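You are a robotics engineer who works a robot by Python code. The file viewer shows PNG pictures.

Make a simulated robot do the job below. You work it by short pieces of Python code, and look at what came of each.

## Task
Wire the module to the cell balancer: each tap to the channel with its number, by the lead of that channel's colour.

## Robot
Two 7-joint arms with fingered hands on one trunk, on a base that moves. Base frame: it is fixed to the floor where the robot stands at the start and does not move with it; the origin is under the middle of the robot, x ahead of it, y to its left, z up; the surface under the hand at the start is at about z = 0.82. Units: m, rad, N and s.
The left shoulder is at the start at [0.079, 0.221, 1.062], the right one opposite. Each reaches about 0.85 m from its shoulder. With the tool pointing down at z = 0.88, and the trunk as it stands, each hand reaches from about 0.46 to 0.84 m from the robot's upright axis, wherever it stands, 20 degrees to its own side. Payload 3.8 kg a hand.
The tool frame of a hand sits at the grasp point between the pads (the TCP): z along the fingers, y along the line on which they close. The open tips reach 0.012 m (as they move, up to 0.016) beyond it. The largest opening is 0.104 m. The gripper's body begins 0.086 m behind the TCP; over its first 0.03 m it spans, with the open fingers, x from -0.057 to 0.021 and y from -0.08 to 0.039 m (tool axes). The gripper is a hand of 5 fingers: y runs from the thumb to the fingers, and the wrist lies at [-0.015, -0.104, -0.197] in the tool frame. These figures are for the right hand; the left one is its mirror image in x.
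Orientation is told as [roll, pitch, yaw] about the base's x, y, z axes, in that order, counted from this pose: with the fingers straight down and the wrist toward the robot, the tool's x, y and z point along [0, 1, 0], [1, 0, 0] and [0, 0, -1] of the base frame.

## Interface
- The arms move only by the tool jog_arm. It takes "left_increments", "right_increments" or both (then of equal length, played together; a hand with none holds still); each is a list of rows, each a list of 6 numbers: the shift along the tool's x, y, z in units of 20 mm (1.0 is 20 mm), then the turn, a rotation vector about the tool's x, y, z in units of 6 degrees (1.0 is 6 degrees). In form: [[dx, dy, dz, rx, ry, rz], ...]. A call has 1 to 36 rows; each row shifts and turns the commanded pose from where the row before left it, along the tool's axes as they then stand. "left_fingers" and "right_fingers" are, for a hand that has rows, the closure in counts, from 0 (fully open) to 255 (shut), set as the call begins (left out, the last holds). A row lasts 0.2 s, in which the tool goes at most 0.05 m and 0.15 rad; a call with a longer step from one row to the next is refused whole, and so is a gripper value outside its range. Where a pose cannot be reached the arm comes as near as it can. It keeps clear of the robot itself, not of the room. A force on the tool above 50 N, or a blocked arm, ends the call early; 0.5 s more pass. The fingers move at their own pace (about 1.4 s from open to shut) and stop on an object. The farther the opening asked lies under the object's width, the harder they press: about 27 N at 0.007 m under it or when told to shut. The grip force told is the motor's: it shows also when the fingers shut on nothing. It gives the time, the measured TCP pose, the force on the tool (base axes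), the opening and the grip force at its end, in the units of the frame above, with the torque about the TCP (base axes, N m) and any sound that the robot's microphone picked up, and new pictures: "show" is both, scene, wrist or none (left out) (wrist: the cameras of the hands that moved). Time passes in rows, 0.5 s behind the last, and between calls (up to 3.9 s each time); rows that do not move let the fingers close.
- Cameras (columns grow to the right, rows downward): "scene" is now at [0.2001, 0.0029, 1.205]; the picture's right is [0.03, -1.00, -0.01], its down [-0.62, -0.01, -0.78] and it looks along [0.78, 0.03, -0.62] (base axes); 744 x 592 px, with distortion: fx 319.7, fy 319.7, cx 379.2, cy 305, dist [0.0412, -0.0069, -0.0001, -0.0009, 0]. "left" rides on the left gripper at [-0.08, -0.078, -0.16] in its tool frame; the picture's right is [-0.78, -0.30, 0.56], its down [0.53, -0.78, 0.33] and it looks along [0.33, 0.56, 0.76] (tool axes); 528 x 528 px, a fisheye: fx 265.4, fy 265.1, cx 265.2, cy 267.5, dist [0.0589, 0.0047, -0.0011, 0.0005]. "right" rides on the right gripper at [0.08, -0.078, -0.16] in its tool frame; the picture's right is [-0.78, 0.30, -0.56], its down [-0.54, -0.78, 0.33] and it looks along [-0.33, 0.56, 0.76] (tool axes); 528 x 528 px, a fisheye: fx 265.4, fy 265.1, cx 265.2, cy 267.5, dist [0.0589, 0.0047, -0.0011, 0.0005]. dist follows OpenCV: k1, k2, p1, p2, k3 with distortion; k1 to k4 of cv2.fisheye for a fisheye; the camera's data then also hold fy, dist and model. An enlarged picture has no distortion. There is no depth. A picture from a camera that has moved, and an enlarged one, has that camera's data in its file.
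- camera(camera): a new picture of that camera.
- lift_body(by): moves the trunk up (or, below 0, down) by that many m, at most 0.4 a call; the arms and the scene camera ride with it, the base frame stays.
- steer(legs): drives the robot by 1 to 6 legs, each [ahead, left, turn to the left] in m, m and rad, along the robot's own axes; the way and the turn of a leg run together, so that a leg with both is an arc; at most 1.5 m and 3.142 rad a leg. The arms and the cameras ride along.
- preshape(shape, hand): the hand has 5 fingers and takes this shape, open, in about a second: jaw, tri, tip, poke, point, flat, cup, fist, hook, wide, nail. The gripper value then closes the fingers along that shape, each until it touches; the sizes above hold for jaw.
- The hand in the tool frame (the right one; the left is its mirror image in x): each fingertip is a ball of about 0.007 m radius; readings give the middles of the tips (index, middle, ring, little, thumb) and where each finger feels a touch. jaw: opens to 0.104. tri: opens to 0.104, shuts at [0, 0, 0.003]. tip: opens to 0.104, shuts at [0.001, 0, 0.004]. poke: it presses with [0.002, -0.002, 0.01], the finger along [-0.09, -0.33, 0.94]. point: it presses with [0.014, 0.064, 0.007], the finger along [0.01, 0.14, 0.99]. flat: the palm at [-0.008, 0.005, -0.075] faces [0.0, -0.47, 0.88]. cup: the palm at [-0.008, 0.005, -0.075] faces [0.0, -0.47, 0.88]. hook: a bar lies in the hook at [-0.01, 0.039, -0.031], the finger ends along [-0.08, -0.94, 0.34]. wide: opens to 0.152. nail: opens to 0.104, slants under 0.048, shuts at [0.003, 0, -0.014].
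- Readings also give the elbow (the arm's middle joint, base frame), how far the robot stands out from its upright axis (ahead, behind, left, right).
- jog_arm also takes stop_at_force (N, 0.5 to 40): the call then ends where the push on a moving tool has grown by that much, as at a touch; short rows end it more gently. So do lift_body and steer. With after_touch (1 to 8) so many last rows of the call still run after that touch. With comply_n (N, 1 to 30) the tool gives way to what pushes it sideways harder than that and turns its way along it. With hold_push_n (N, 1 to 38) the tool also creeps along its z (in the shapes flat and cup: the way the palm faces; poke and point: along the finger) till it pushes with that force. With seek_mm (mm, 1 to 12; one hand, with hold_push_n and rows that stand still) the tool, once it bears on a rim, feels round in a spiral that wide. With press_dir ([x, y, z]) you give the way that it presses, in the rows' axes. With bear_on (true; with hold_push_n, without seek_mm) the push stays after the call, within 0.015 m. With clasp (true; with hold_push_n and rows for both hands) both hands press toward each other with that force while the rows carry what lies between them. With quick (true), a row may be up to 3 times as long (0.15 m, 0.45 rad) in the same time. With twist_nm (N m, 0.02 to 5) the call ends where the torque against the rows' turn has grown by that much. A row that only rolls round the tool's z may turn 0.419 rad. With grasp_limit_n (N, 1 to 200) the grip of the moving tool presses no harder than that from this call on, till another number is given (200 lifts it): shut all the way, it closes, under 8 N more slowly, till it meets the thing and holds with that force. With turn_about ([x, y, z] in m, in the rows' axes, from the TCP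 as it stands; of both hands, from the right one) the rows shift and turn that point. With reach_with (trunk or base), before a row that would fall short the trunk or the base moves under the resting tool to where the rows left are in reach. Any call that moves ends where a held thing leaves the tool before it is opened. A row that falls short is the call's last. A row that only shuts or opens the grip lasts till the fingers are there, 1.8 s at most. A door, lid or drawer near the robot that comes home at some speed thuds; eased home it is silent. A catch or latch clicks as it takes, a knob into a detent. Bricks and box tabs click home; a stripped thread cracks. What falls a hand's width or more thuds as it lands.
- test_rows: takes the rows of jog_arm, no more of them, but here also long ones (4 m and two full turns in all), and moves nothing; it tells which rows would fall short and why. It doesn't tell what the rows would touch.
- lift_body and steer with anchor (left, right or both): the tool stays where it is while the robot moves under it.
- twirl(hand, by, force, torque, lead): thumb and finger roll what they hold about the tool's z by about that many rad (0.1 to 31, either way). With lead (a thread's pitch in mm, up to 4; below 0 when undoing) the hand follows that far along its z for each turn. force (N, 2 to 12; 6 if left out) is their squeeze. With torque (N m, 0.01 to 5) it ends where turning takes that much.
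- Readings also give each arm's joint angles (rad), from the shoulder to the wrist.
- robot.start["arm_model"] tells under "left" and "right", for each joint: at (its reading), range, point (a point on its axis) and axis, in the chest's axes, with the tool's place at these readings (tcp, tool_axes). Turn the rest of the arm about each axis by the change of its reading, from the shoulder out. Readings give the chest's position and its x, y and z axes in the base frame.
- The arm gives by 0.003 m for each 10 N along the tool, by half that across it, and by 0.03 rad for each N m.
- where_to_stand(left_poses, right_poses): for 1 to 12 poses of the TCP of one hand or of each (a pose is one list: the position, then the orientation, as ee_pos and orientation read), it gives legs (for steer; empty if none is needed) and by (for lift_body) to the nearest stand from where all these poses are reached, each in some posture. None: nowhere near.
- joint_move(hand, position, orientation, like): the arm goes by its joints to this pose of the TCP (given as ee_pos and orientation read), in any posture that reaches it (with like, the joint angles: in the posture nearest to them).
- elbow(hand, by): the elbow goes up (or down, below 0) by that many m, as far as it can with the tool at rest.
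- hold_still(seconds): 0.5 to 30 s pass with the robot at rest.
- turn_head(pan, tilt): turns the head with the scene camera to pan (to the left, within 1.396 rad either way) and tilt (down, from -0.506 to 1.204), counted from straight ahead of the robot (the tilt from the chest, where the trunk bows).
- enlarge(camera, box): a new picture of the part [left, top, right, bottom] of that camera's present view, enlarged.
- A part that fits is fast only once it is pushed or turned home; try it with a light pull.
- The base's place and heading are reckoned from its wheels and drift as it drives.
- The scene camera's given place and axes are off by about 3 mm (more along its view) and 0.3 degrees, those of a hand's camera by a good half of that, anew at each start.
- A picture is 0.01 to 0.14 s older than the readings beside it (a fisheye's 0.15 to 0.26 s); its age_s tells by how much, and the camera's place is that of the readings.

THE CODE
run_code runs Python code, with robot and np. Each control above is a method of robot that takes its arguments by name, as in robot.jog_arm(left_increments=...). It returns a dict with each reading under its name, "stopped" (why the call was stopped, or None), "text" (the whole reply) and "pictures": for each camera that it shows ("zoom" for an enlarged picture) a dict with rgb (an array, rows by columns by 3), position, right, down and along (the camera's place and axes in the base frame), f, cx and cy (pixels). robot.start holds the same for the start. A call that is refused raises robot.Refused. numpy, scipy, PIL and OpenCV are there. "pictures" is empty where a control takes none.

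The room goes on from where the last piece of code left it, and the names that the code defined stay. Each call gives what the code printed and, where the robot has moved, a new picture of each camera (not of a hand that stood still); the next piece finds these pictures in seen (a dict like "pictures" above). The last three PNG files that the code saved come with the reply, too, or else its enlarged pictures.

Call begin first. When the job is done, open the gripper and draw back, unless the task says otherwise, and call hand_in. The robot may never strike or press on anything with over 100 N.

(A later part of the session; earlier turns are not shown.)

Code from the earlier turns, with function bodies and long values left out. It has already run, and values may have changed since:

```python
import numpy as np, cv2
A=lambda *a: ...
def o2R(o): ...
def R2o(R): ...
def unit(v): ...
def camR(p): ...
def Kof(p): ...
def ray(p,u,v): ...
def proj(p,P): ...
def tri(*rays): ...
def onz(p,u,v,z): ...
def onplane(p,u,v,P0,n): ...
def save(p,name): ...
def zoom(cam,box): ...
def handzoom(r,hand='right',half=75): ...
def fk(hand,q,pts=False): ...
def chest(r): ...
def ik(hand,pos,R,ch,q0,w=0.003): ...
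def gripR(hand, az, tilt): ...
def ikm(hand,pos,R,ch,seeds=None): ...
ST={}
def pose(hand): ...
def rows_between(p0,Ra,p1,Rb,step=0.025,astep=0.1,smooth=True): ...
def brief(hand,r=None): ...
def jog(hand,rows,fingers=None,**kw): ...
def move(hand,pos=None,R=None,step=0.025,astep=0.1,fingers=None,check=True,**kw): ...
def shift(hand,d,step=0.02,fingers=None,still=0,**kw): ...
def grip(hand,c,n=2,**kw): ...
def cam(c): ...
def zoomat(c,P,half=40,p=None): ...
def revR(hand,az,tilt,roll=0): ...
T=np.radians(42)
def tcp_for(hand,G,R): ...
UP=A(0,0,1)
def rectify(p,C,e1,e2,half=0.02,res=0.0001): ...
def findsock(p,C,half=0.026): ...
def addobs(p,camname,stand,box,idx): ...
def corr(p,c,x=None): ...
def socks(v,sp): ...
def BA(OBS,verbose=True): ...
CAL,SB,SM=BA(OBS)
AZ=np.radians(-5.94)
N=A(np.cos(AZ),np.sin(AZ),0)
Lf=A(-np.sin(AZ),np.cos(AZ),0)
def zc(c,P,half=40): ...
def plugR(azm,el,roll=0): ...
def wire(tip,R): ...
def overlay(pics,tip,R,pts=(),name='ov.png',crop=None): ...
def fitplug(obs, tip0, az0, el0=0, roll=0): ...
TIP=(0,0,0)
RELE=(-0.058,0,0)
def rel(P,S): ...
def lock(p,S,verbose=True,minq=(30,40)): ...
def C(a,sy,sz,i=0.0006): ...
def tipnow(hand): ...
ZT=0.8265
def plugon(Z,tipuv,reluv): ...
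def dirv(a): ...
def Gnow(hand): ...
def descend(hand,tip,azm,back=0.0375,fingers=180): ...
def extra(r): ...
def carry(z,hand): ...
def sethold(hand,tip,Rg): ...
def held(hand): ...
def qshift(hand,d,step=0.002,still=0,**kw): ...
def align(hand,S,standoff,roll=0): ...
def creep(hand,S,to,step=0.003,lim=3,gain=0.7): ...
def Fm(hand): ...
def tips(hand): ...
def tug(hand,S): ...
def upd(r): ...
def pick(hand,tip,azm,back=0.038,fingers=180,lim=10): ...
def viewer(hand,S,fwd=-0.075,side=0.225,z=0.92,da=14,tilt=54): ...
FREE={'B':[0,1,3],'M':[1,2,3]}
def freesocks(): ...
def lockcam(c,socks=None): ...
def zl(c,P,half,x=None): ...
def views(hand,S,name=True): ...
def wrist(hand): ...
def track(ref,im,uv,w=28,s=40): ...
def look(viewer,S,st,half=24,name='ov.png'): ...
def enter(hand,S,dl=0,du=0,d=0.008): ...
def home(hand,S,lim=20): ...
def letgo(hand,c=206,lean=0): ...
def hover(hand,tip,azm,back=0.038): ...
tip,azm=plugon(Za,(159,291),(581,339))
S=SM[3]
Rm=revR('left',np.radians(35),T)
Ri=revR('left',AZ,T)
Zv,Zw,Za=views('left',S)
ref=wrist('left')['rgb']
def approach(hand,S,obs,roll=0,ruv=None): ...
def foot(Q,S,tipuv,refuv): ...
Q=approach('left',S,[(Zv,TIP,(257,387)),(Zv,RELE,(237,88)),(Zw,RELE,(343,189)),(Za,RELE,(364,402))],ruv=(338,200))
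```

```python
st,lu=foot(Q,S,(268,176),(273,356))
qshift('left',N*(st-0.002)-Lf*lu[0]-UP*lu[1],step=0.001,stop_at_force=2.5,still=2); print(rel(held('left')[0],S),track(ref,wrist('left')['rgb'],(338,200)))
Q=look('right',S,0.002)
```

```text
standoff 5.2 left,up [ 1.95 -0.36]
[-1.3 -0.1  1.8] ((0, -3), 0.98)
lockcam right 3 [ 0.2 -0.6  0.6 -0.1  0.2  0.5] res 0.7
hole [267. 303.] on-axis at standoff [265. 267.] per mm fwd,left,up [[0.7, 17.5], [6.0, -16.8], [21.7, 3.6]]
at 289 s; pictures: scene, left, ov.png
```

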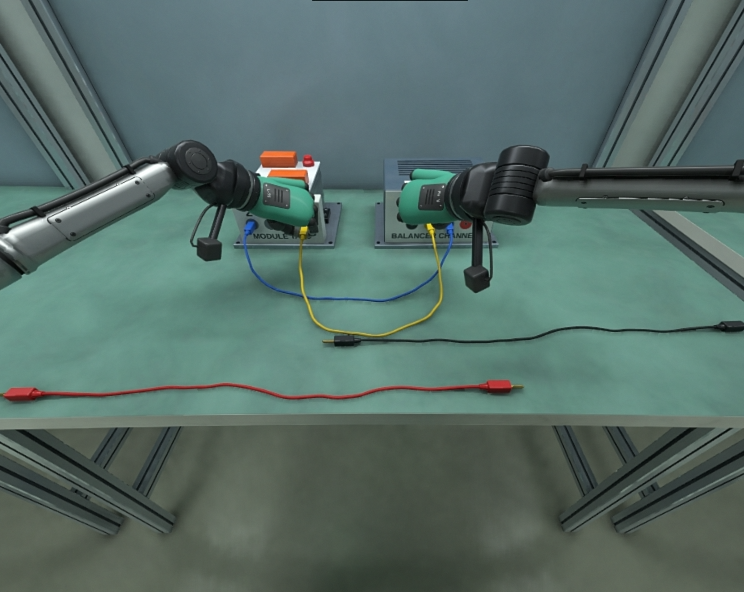

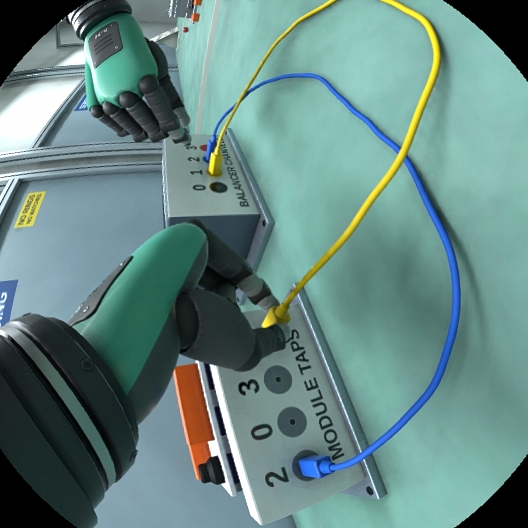

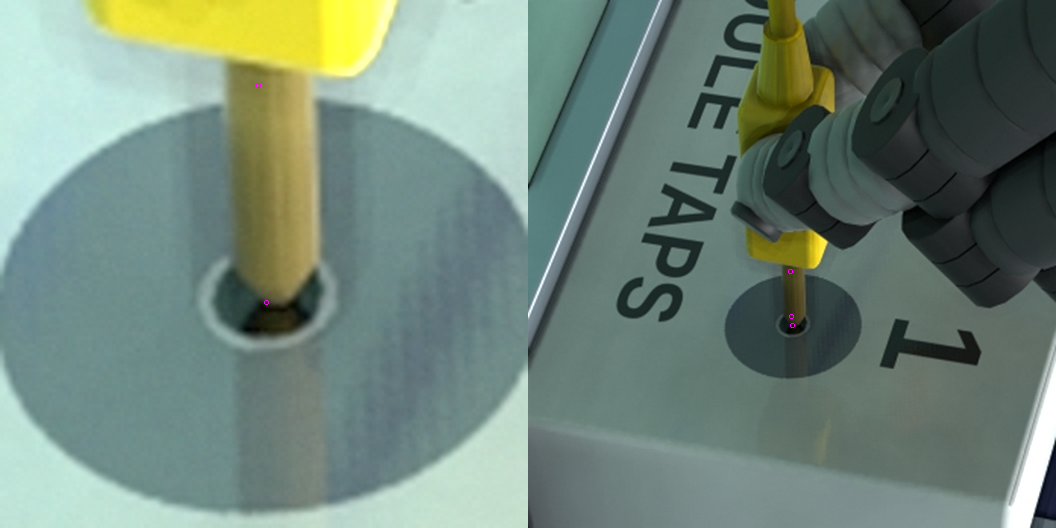

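```python
enter('left',S,0.0001,-0.0005,d=0.006)
Q=look('right',S,0.0)
```

```text
[ 4.7 -1.5 -0.7] [-1.2  0.2 -0.2] ([-0.0014, 0.0088, 0.0042], [0.0003, -0.014, 0.0028], 8.0)
lockcam right 2 [ 0.2 -0.5  0.2  1.2  0.6  0.3] res 0.1
hole [265. 299.] on-axis at standoff [265. 299.] per mm fwd,left,up [[0.7, 17.4], [6.0, -16.8], [21.7, 3.6]]
at 292 s; pictures: scene, left, ov.png
```

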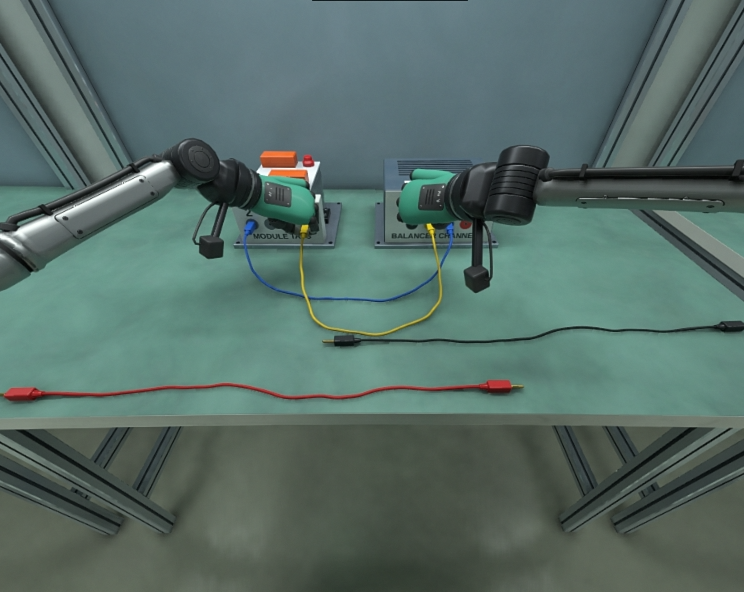

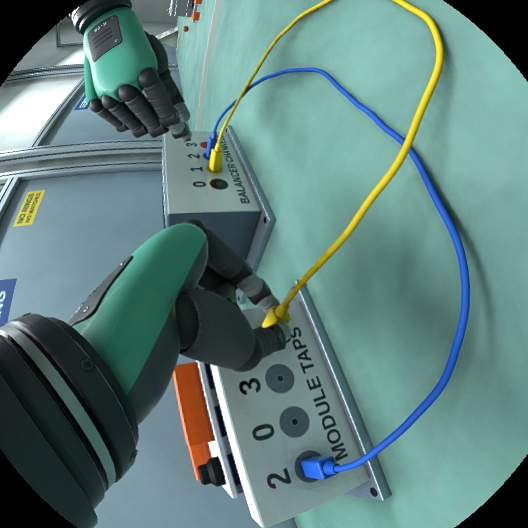

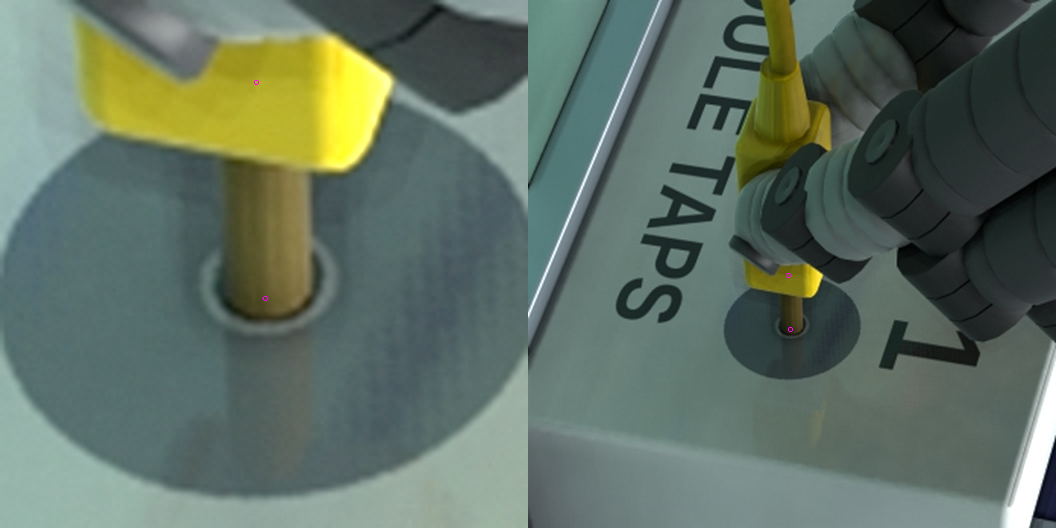

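```python
ok=home('left',S); print(ok)
if ok:
    tug('left',S); letgo('left',204)
    FREE['M']=[1,2]
    Zv=zl('right',S-N*0.015,26); Za=zl('scene',S-N*0.015,25)
    overlay([Zv,Za],S+N*0.018,plugR(AZ,0))
```

```text
[10.1 -0.4 -0. ] [-2.2  0.7 -0.1] ([-0.0018, 0.0093, 0.0044], [-0.0003, -0.0131, 0.0025], 20.1) [0, 4]
[11.8 -0.6  1. ] [-2.6  0.3  0.3] ([-0.0018, 0.0093, 0.0044], [0.0003, -0.0133, 0.0031], 19.1) [0, 4]
[11.6 -0.3  1. ] [-3.4 -0.1  0.1] ([-0.0018, 0.0093, 0.0044], [-0.0009, -0.0126, 0.0026], 20.2) [0, 4]
[12.8 -1.5  1. ] [-5.3  0.6  0. ] ([-0.0021, 0.0077, 0.0038], [-0.0019, -0.0128, 0.0036], 20.0) [0, 4]
[14.  -1.9  0.2] [-7.3  0.4 -0.2] ([-0.0021, 0.0077, 0.0038], [-0.0019, -0.0128, 0.0036], 19.6) [0, 4]
[16.1 -2.   0.4] [-9.8  0.5  0.5] ([-0.0021, 0.0077, 0.0038], [-0.0032, -0.0126, 0.0031], 19.9) [0, 4]
[16.6 -2.   0.8] [-11.1  -0.    0.1] ([-0.0021, 0.0077, 0.0038], [-0.0032, -0.0126, 0.0031], 20.0) [0, 4]
  >> heard: snap
[20.5 -0.8  0.1] [-9.5  0.3 -0.8] ([-0.0014, 0.0075, 0.0039], [-0.0019, -0.0137, 0.0029], 19.9) [0, 4]
[20.9 -0.8 -0. ] [-13.7   0.9  -1.5] ([-0.0014, 0.0075, 0.0039], [-0.0019, -0.0137, 0.0029], 19.7) [0, 4]
True
pull [17.2  0.1 -1.2] [ 2.9  1.1 -0.4]
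reseat [18.3 -1.2 -0.9] [-2.8  0.8  0.3]
open 0.0215 ([0.0009, 0.0182, 0.0044], [0.0002, -0.0187, 0.0029], 0.1) [-1.1  0.3  0. ] None
[0.2, -0.4, 0.4] None
lockcam right 4 [ 0.1 -0.7  0.9 -0.5 -0.   0.7] res 0.7
lockcam scene 3 [-0.  -0.1  0.2  0.  -0.2  0.3] res 0.1
at 322 s; pictures: scene, left, ov.png
```

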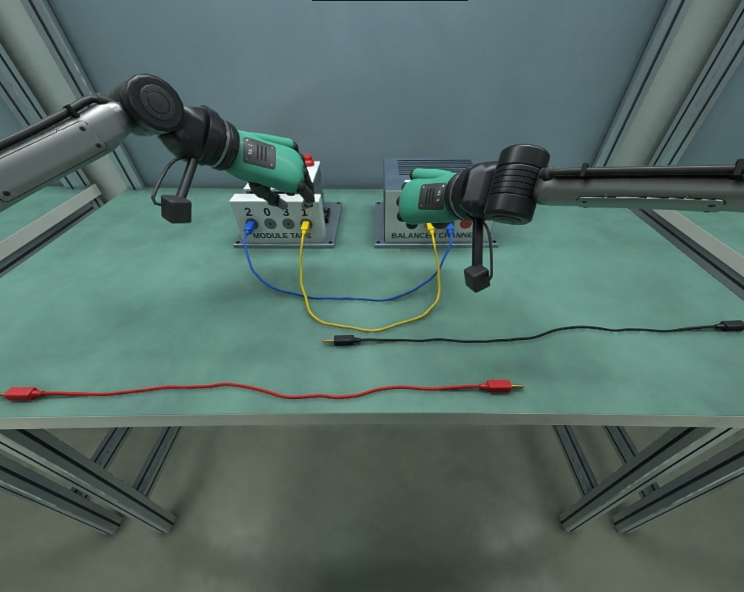

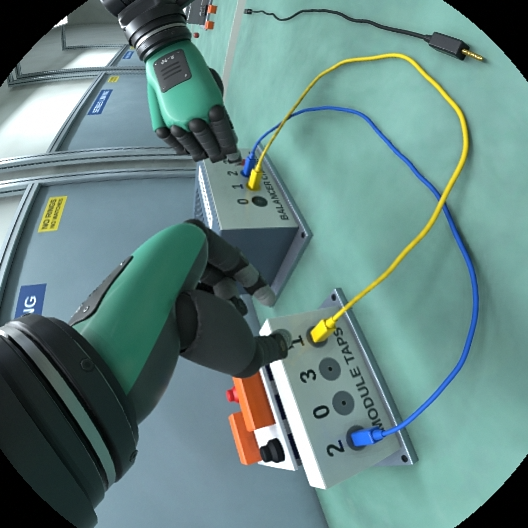

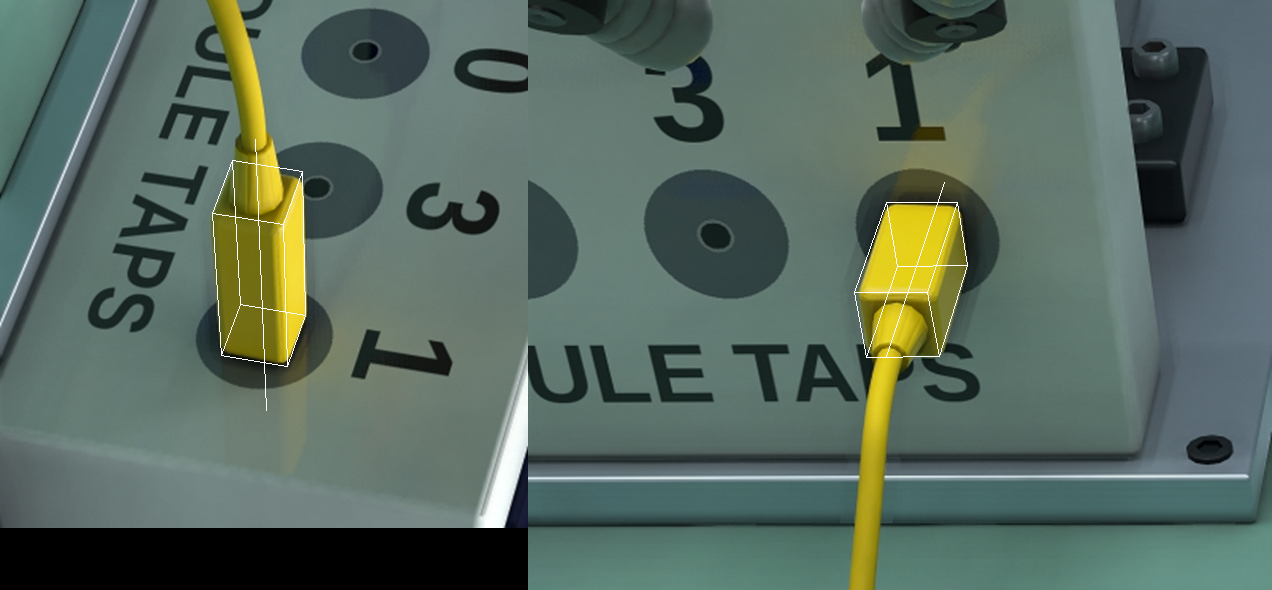

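```python
move('right',[0.74,-0.28,1.0],revR('right',np.radians(-45),T),fingers=180)
r=upd(robot.turn_head(pan=-0.35,tilt=0.5))
Za=zl('scene',A(0.557,-0.665,ZT),22); save(Za,'a.png')
```

```text
moved right [ 0.7411 -0.2801  1.0002] err mm [ 1.1 -0.1  0.2] deg [ 0.   0.2 -0. ] F [-0.4, 0.0, 0.3] 
lockcam scene 4 [ 0.  -0.   0.1 -0.1  0.1  0.6] res 0.2
at 325 s; pictures: scene, right, a.png
```

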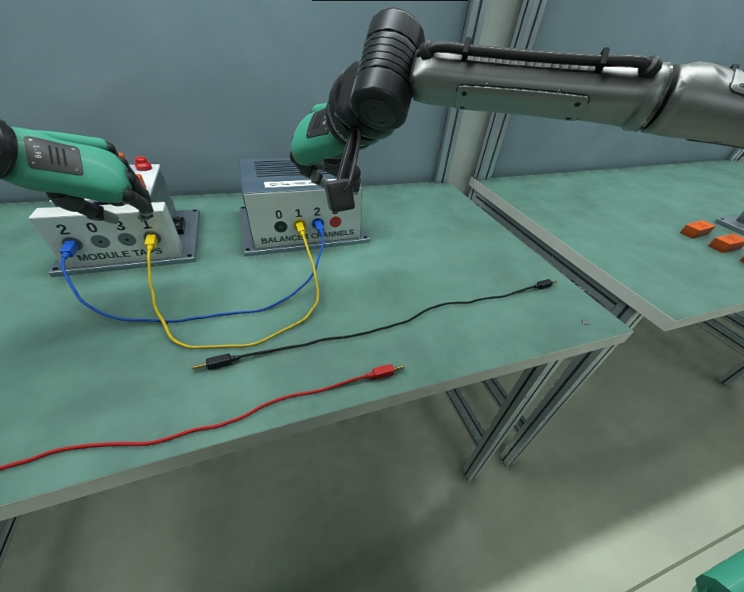

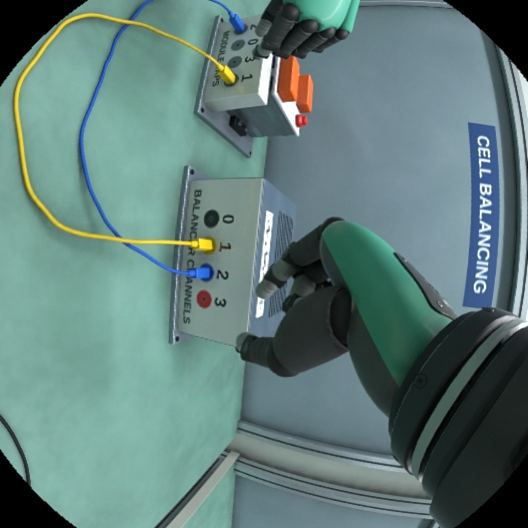

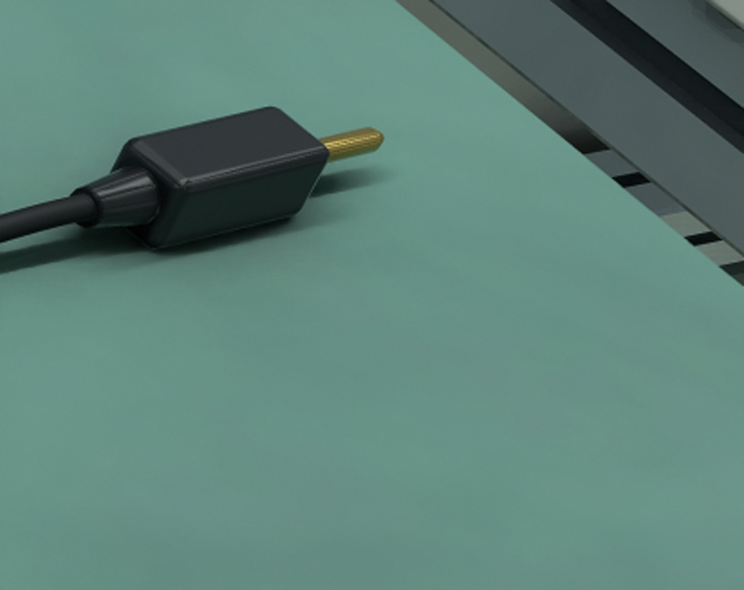

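```python
tip,azm=plugon(Za,(384,137),(87,207))
Rp=revR('right',azm,T)
move('right',[0.62,-0.56,0.96],Rp)
Zw,Za2=hover('right',tip,azm); print(ST['right_joint angles'],ST['right_elbow'])
```

```text
plug tip [ 0.5814 -0.6868  0.8265] az -93.2 len 58.4
  moved right [ 0.6202 -0.5599  0.959 ] err mm [ 0.2  0.1 -1. ] deg [-0.2  0.3  0.3] F [1.0, -0.1, 0.4] 
  moved right [ 0.5832 -0.6465  0.921 ] err mm [-0.5  0.2  1.6] deg [-0.1 -0.5 -0.3] F [0.0, -0.5, 0.2] 
  moved right [ 0.5829 -0.6466  0.8586] err mm [-0.8  0.1 -0.8] deg [-0.   0.2  0.1] F [0.7, 0.9, -0.6] 
[2.086, 1.501, -2.0, 1.901, 0.613, -1.08, 0.405] [0.1673, -0.5841, 1.068]
at 333 s; pictures: scene, right, ov.png
```

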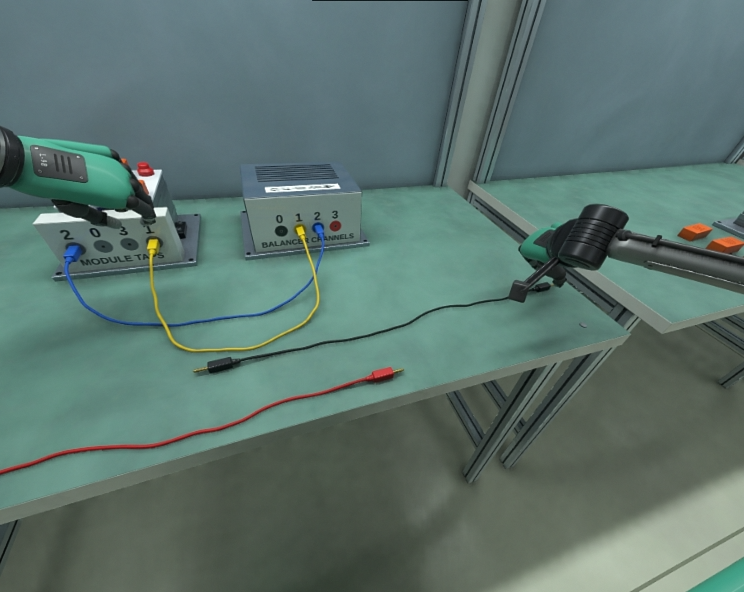

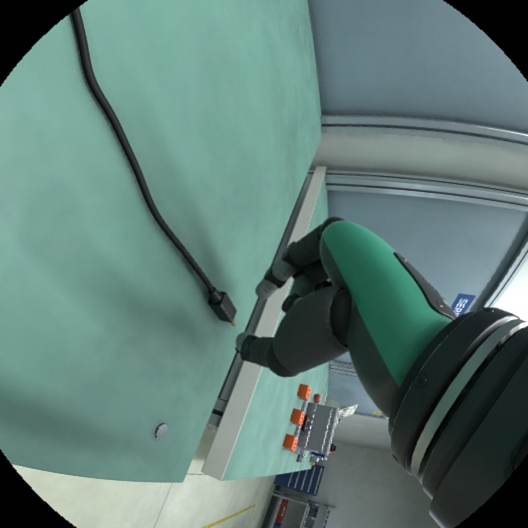

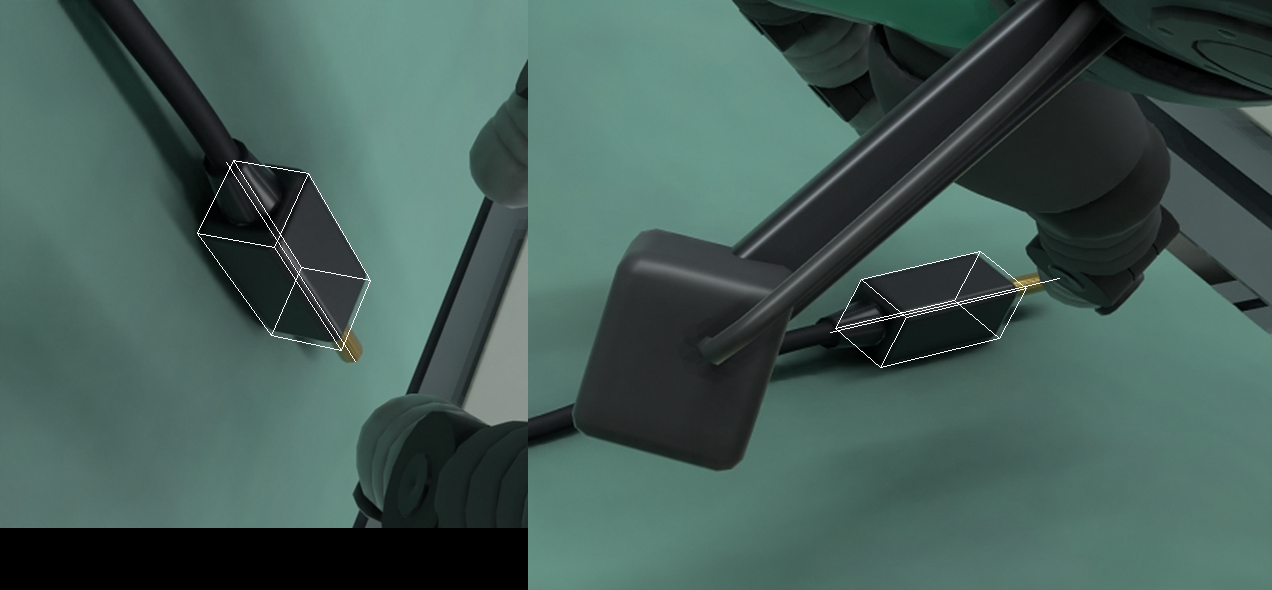

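```python
Zw,Zside=pick('right',tip+A(0,0.001,0),azm,lim=10)
jog('right',[[0]*6]*2,255,grasp_limit_n=18); print(tips('right'))
r=upd(robot.turn_head(pan=-0.1,tilt=0.5))
```

```text
moved right [ 0.5832 -0.6438  0.8425] err mm [-0.5  1.9 -0.9] deg [-0.   0.2  0.1] F [0.0, 1.0, -0.5] 
right pos [0.5851, -0.6473, 0.8394] o [-0.734, 0.004, -0.054] F [-0.3, 0.5, -0.1] T [-0.02, 0.03, 0.02] open 0.0275 grip 0.1 stop None
  >> stopped in row 7 (right hand): the force on the tool changed by as much as was asked; the commanded pose now lies on the row's line, as far along as the tool got | STOP stopped in row 7 (right hand): the force on the tool changed by as much as was asked; the commanded pose now lies on the row's line, as far along as the tool got
right pos [0.5842, -0.6472, 0.8304] o [-0.734, 0.003, -0.054] F [-0.4, 0.7, 0.8] T [-0.01, -0.01, -0.03] open 0.0279 grip 0.0 stop stopped in row 7 (right hand): the force on the tool changed by as much as was asked; the commanded pose now lies on the row's line, as far along as the tool got
G off: along 1.5 left 0.6 z 0.8274590717480299
grip ([0.0015, 0.0123, 0.0042], [-0.0003, -0.0105, 0.0031], 5.0) 0.0105 [ 0.1 -0.   0.1]
lifted ([0.0015, 0.0123, 0.0042], [-0.0003, -0.0105, 0.0031], 4.1) 0.0105 [-0.2 -0.  -0.3]
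([0.0015, 0.0123, 0.0042], [-0.0003, -0.0105, 0.0031], 7.9)
at 344 s; pictures: scene, right, a.png, b.png
```

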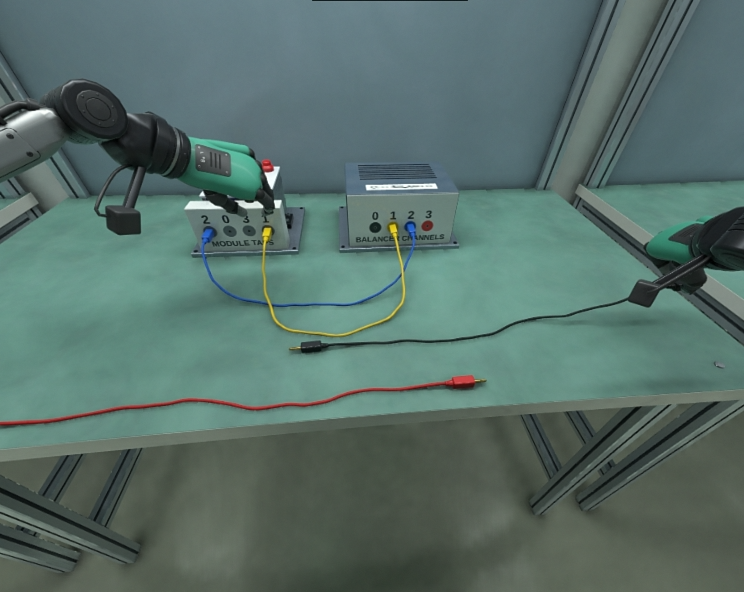

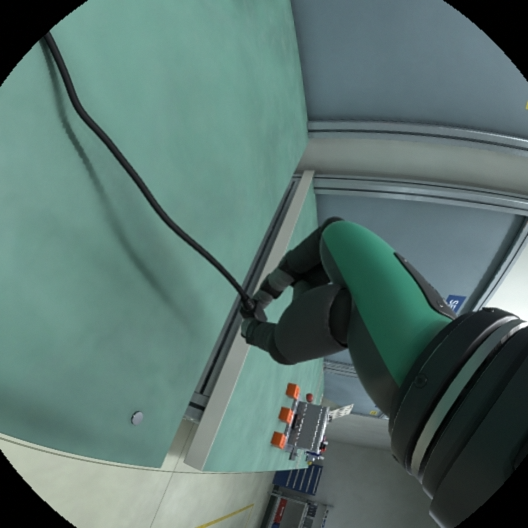

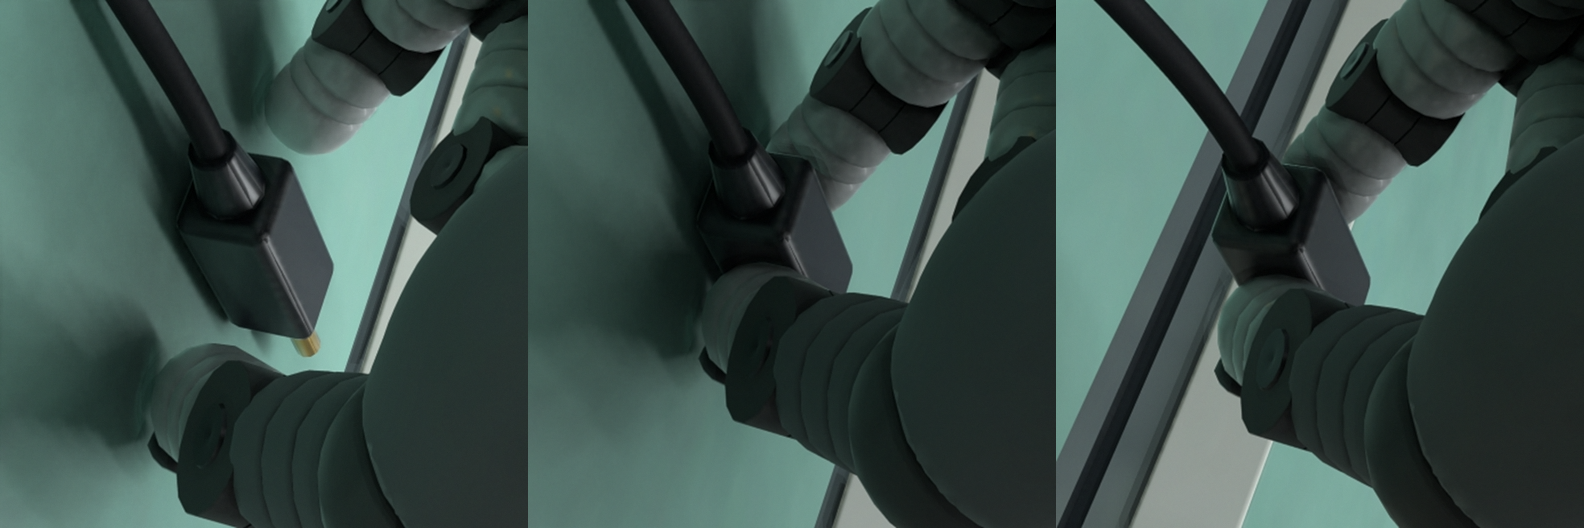

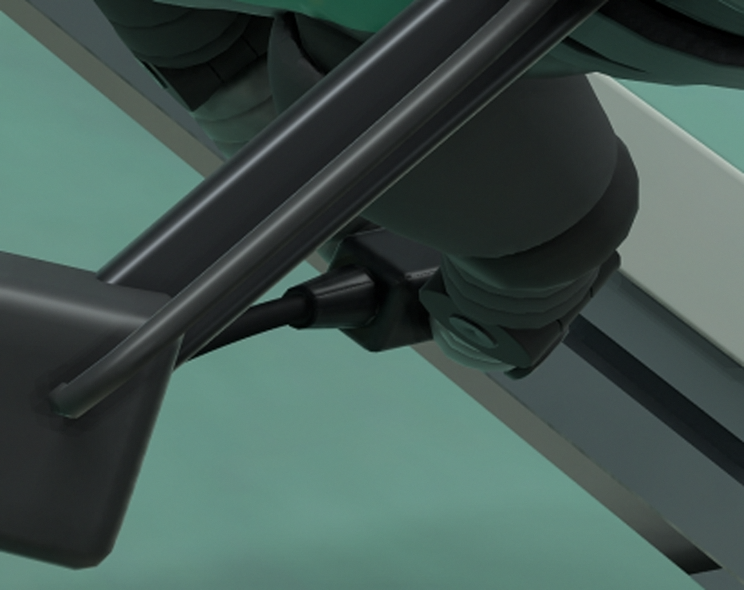

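```python
p,R=pose('right')
move('right',p+Lf*0.10+A(0.01,0,-0.02),step=0.012)
save(cam('scene'),'a.png')
Rm=revR('right',np.radians(-80),T)
move('right',tcp_for('right',A(0.65,-0.42,0.88),Rm),Rm,step=0.012); print(tips('right'))
```

```text
moved right [ 0.6061 -0.5352  0.8729] err mm [ 0.1 -1.4  0. ] deg [0. 0. 0.] F [0.3, 0.7, -0.1] 
  moved right [ 0.6502 -0.4177  0.8832] err mm [0.6 0.2 0.3] deg [ 0.1  0.  -0.2] F [0.5, -0.2, -0.4] 
([0.0015, 0.0123, 0.0042], [-0.0003, -0.0105, 0.0031], 7.4)
at 351 s; pictures: scene, right, a.png
```

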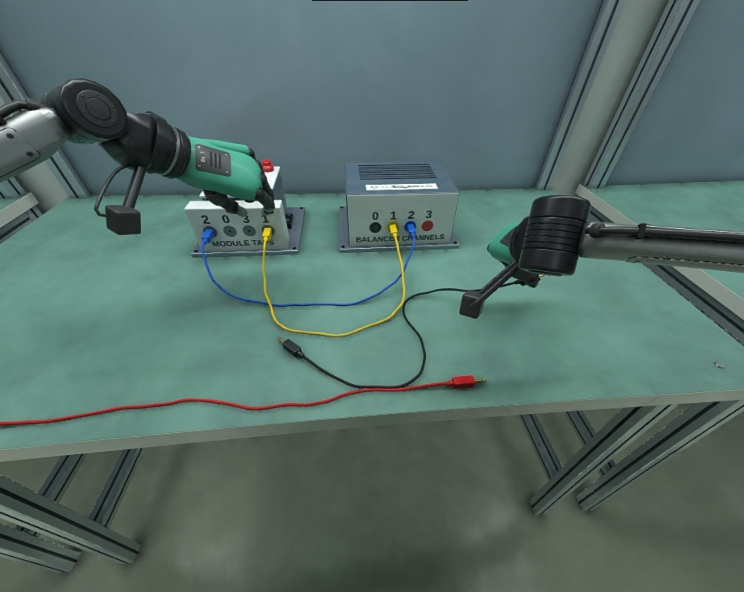

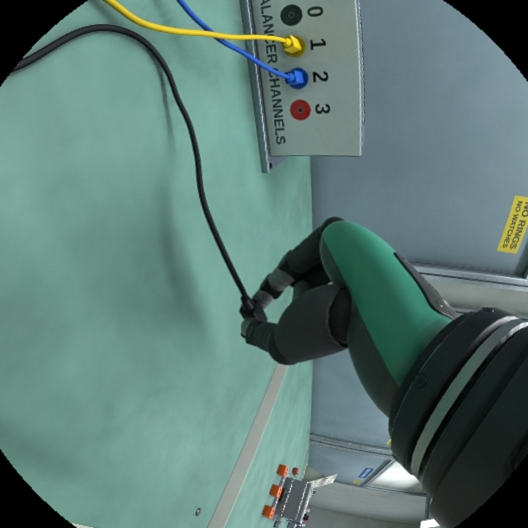

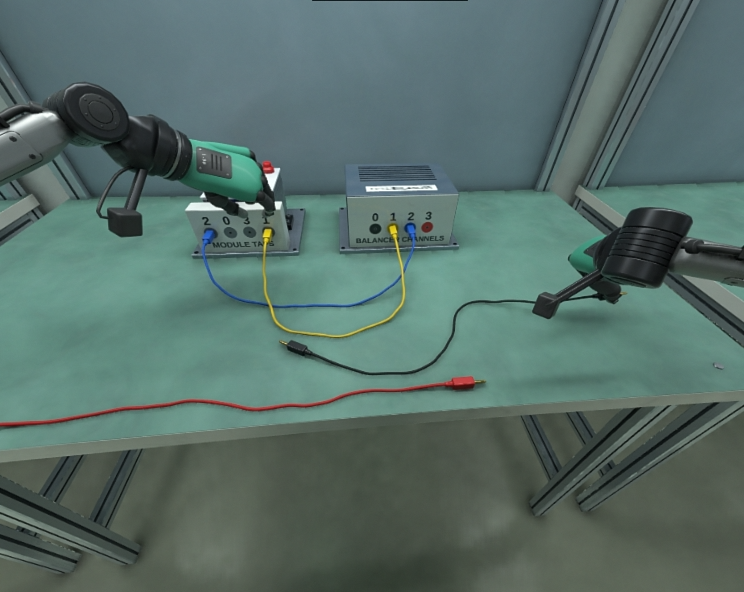

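```python
S=SB[0]
Rm=revR('right',np.radians(-50),T)
move('right',tcp_for('right',A(0.72,-0.42,0.98),Rm),Rm,step=0.012,astep=0.07); print(tips('right'))
save(cam('scene'),'a.png')
Ri=revR('right',AZ,T,np.radians(13))
move('right',tcp_for('right',S-N*0.065+UP*0.07,Ri),Ri,step=0.012,astep=0.07); print(tips('right'),ST['right_joint angles'])
r=upd(robot.turn_head(pan=0,tilt=0.5))
```

```text
moved right [ 0.719  -0.4184  0.9824] err mm [ 0.4 -0.  -0.5] deg [-0.  -0.3  0. ] F [0.6, -0.2, 0.1] 
([0.0015, 0.0123, 0.0042], [0.0006, -0.0112, 0.0024], 8.4)
  moved right [ 0.8003 -0.201   0.9507] err mm [0.2 0.6 2.4] deg [ 0.3 -0.  -0.4] F [-0.2, -0.6, 0.4] 
([0.0015, 0.0123, 0.0042], [-0.0004, -0.0105, 0.0029], 8.8) [1.986, 0.515, -1.689, 1.306, 1.658, -0.81, -1.084]
at 362 s; pictures: scene, right, a.png
```

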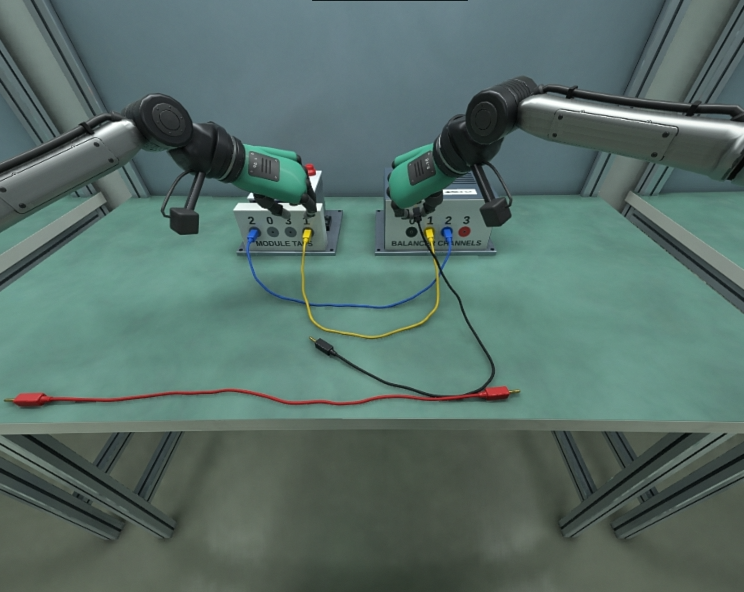

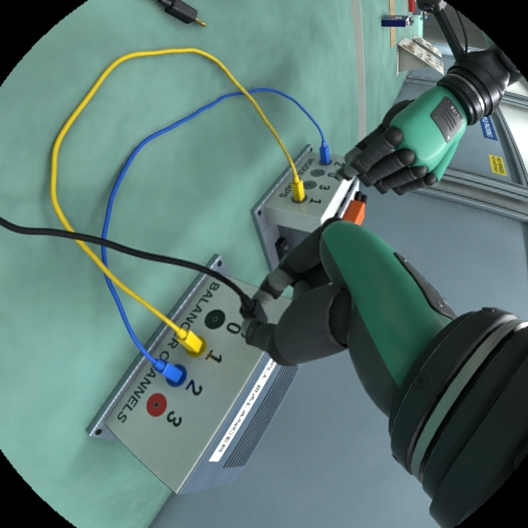

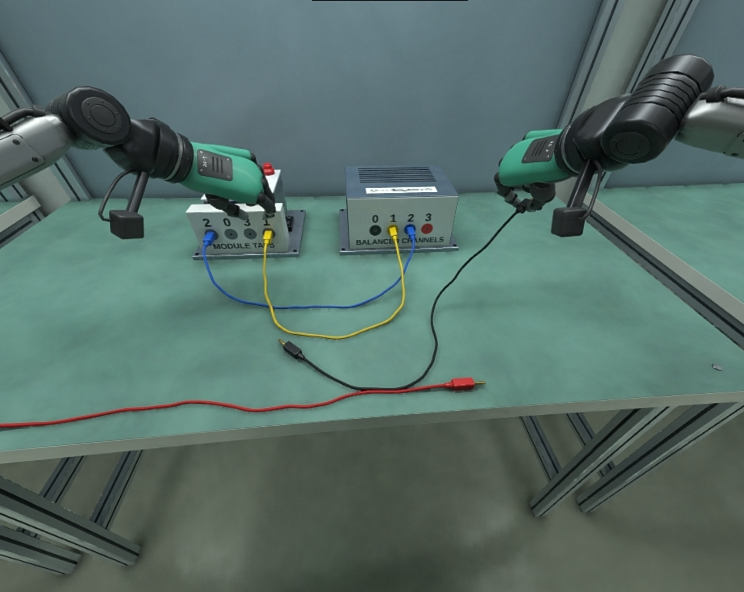

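```python
Z0=zc('scene',A(0.53,-0.22,0.825),45)
viewer('left',S,z=0.925)
move('right',tcp_for('right',S-N*0.054+UP*0.003,Ri),Ri,step=0.008,stop_at_force=4); print(tips('right'))
Z1_=zc('scene',A(0.53,-0.22,0.825),45)
overlay([Z0,Z1_],None,None)
```

```text
moved left [0.815  0.0214 0.9259] err mm [-0.5 -1.   0.9] deg [-0.1  0.1 -0.1] F [0.7, 0.3, 0.2] 
  moved right [ 0.8109 -0.2047  0.88  ] err mm [-0.1 -2.  -1.3] deg [-0.3  0.3  0.2] F [0.0, -0.1, -0.2] 
([0.0015, 0.0123, 0.0042], [-0.0004, -0.0105, 0.0029], 8.0)
at 367 s; pictures: scene, right, left, ov.png
```

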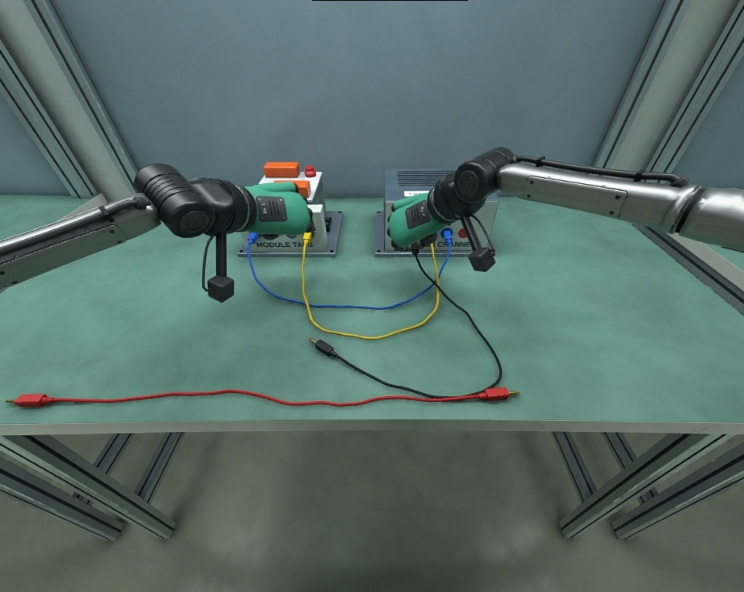

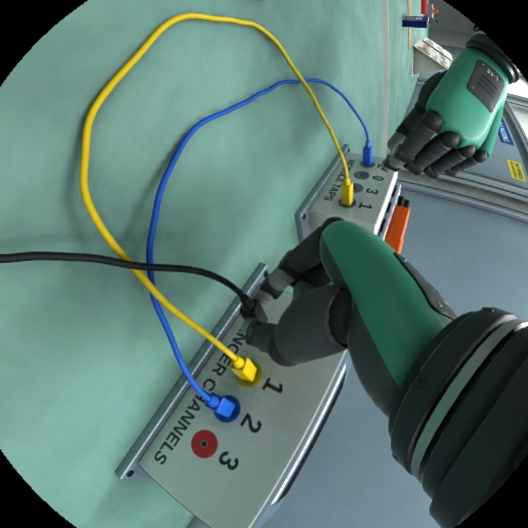

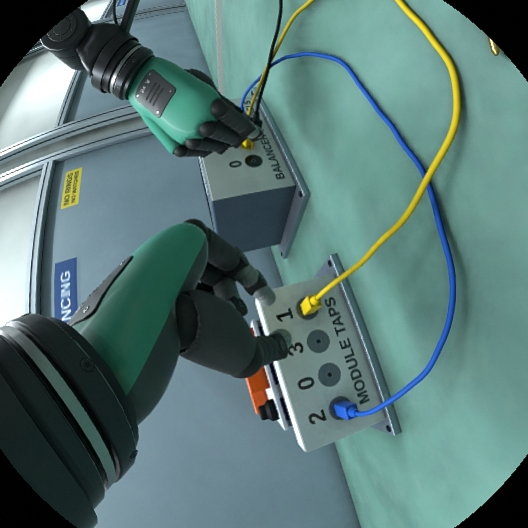

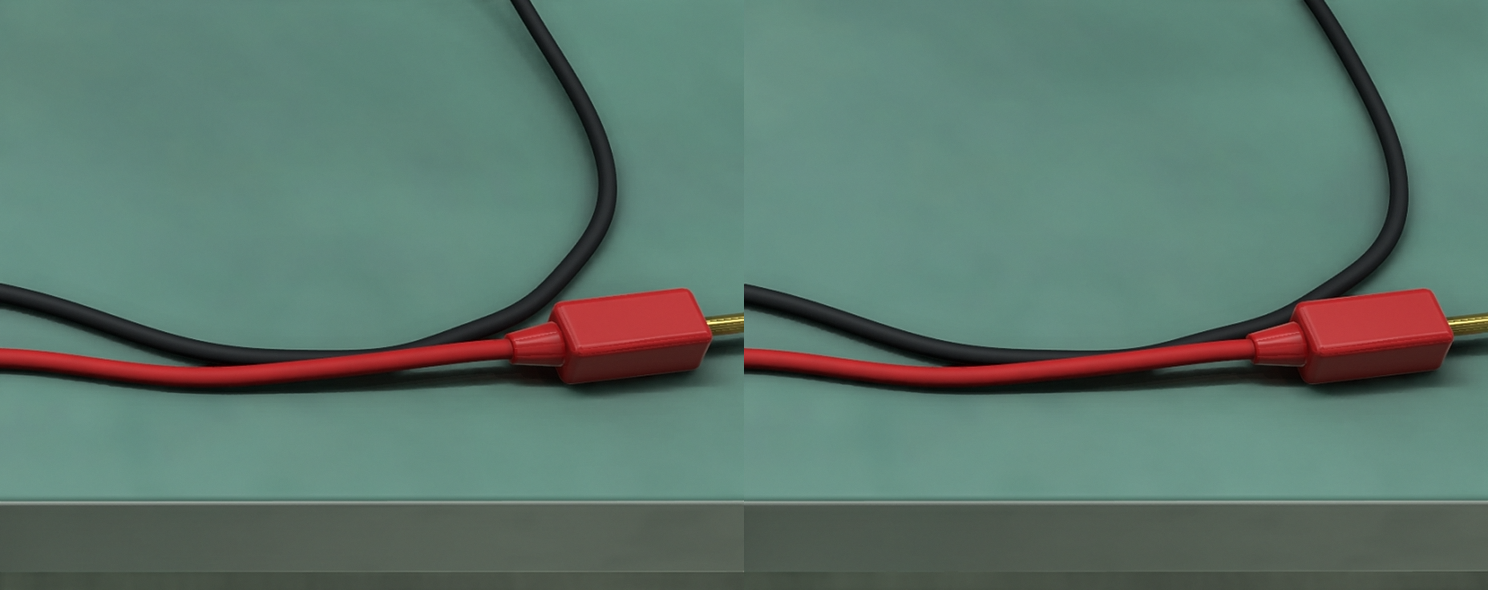

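```python
def views(hand,S,gam=1.0):
    o='left' if hand=='right' else 'right'; p,R=pose(hand)
    Zv=zl(o,(S+p-N*0.025)/2,32); Zw=zl(hand,p,45); Za=zl('scene',p+N*0.005,22)
    for z,n in [(Zv,'v'),(Zw,'w'),(Za,'s')]: save((255*(z['rgb']/255.)**gam).astype(np.uint8),n+'.png')
    return Zv,Zw,Za
upd(robot.hold_still(seconds=2))
Zv,Zw,Za=views('right',S,0.55); ref=wrist('right')['rgb']
```

```text
lockcam left 3 [-0.1 -0.2  0.7  0.5  0.1  1. ] res 0.3
lockcam right 3 [ 0.5 -0.6  1.1  1.1  1.5  1.4] res 0.6
lockcam scene 1 [-0.   0.   0.  -0.1 -0.2 -0. ] res 0.0
at 370 s; pictures: scene, v.png, w.png, s.png
```

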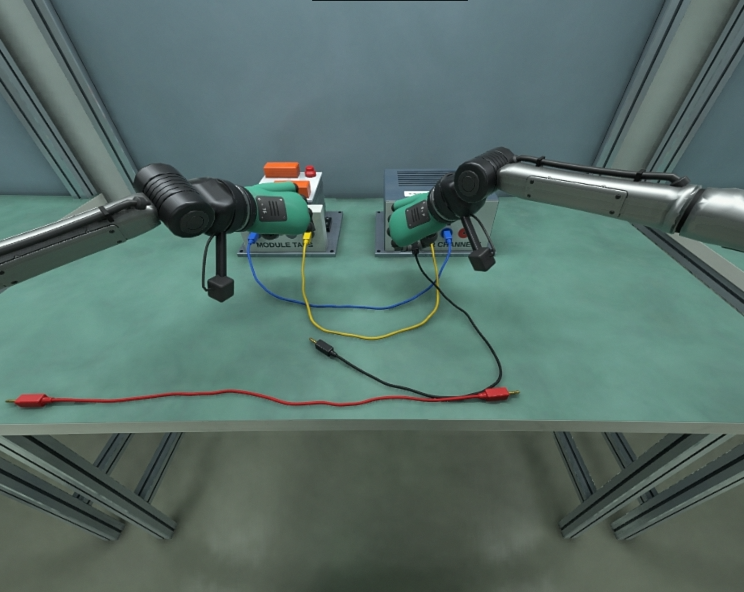

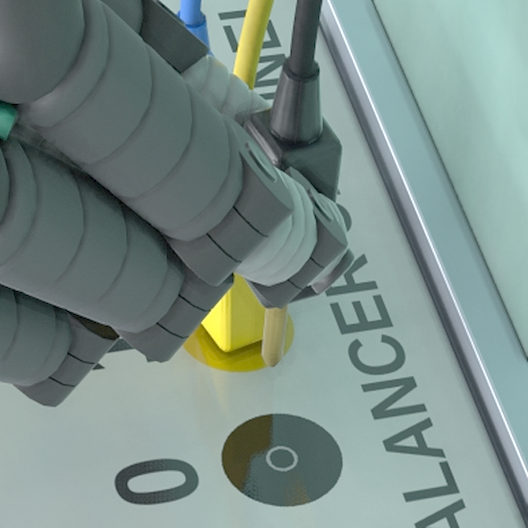

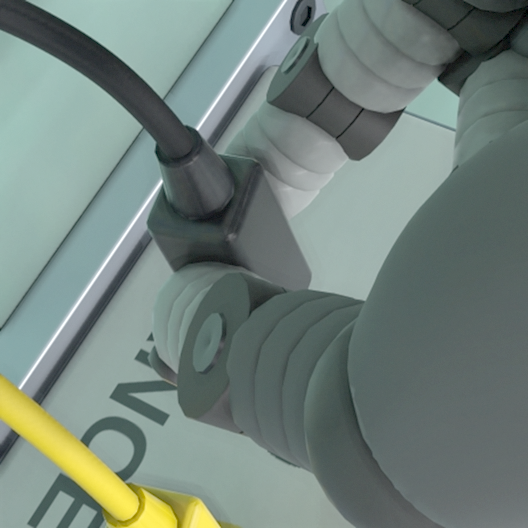

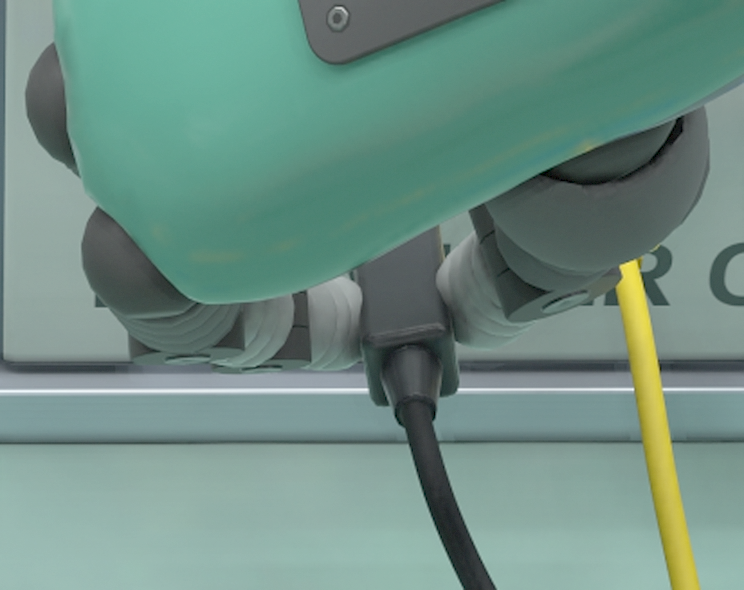

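```python
Q=approach('right',S,[(Zv,TIP,(271,367)),(Zv,RELE,(301,69)),(Zw,RELE,(179,146)),(Za,RELE,(415,412))],roll=np.radians(-10),ruv=(185,160))
```

```text
fit tip [ 0.8468 -0.2104  0.8774] az -6.6 el 2.9 res [ 0.  -0.   0.1  0.3 -0.7 -1.2  0.8 -1.3]
[-19.8  -3.2   1.9]
  moved right [ 0.8197 -0.2011  0.881 ] err mm [0.3 1.8 0.8] deg [ 0.1 -0.3  0.1] F [0.4, -0.1, 0.0] 
tip [-11.9   1.9   1. ] axis off deg [0.1 0.3]
[-8.6  0.5  1. ] ((14, 19), 0.76)
[-5.3  1.7  0.6] ((13, 19), 0.76)
lockcam left 3 [ 0.  -0.2  0.6  0.3  0.3  0.9] res 0.3
hole [263. 302.] on-axis at standoff [266. 232.] per mm fwd,left,up [[-0.8, 17.4], [6.1, 17.0], [-21.9, 3.6]]
at 374 s; pictures: scene, right, ov.png
```

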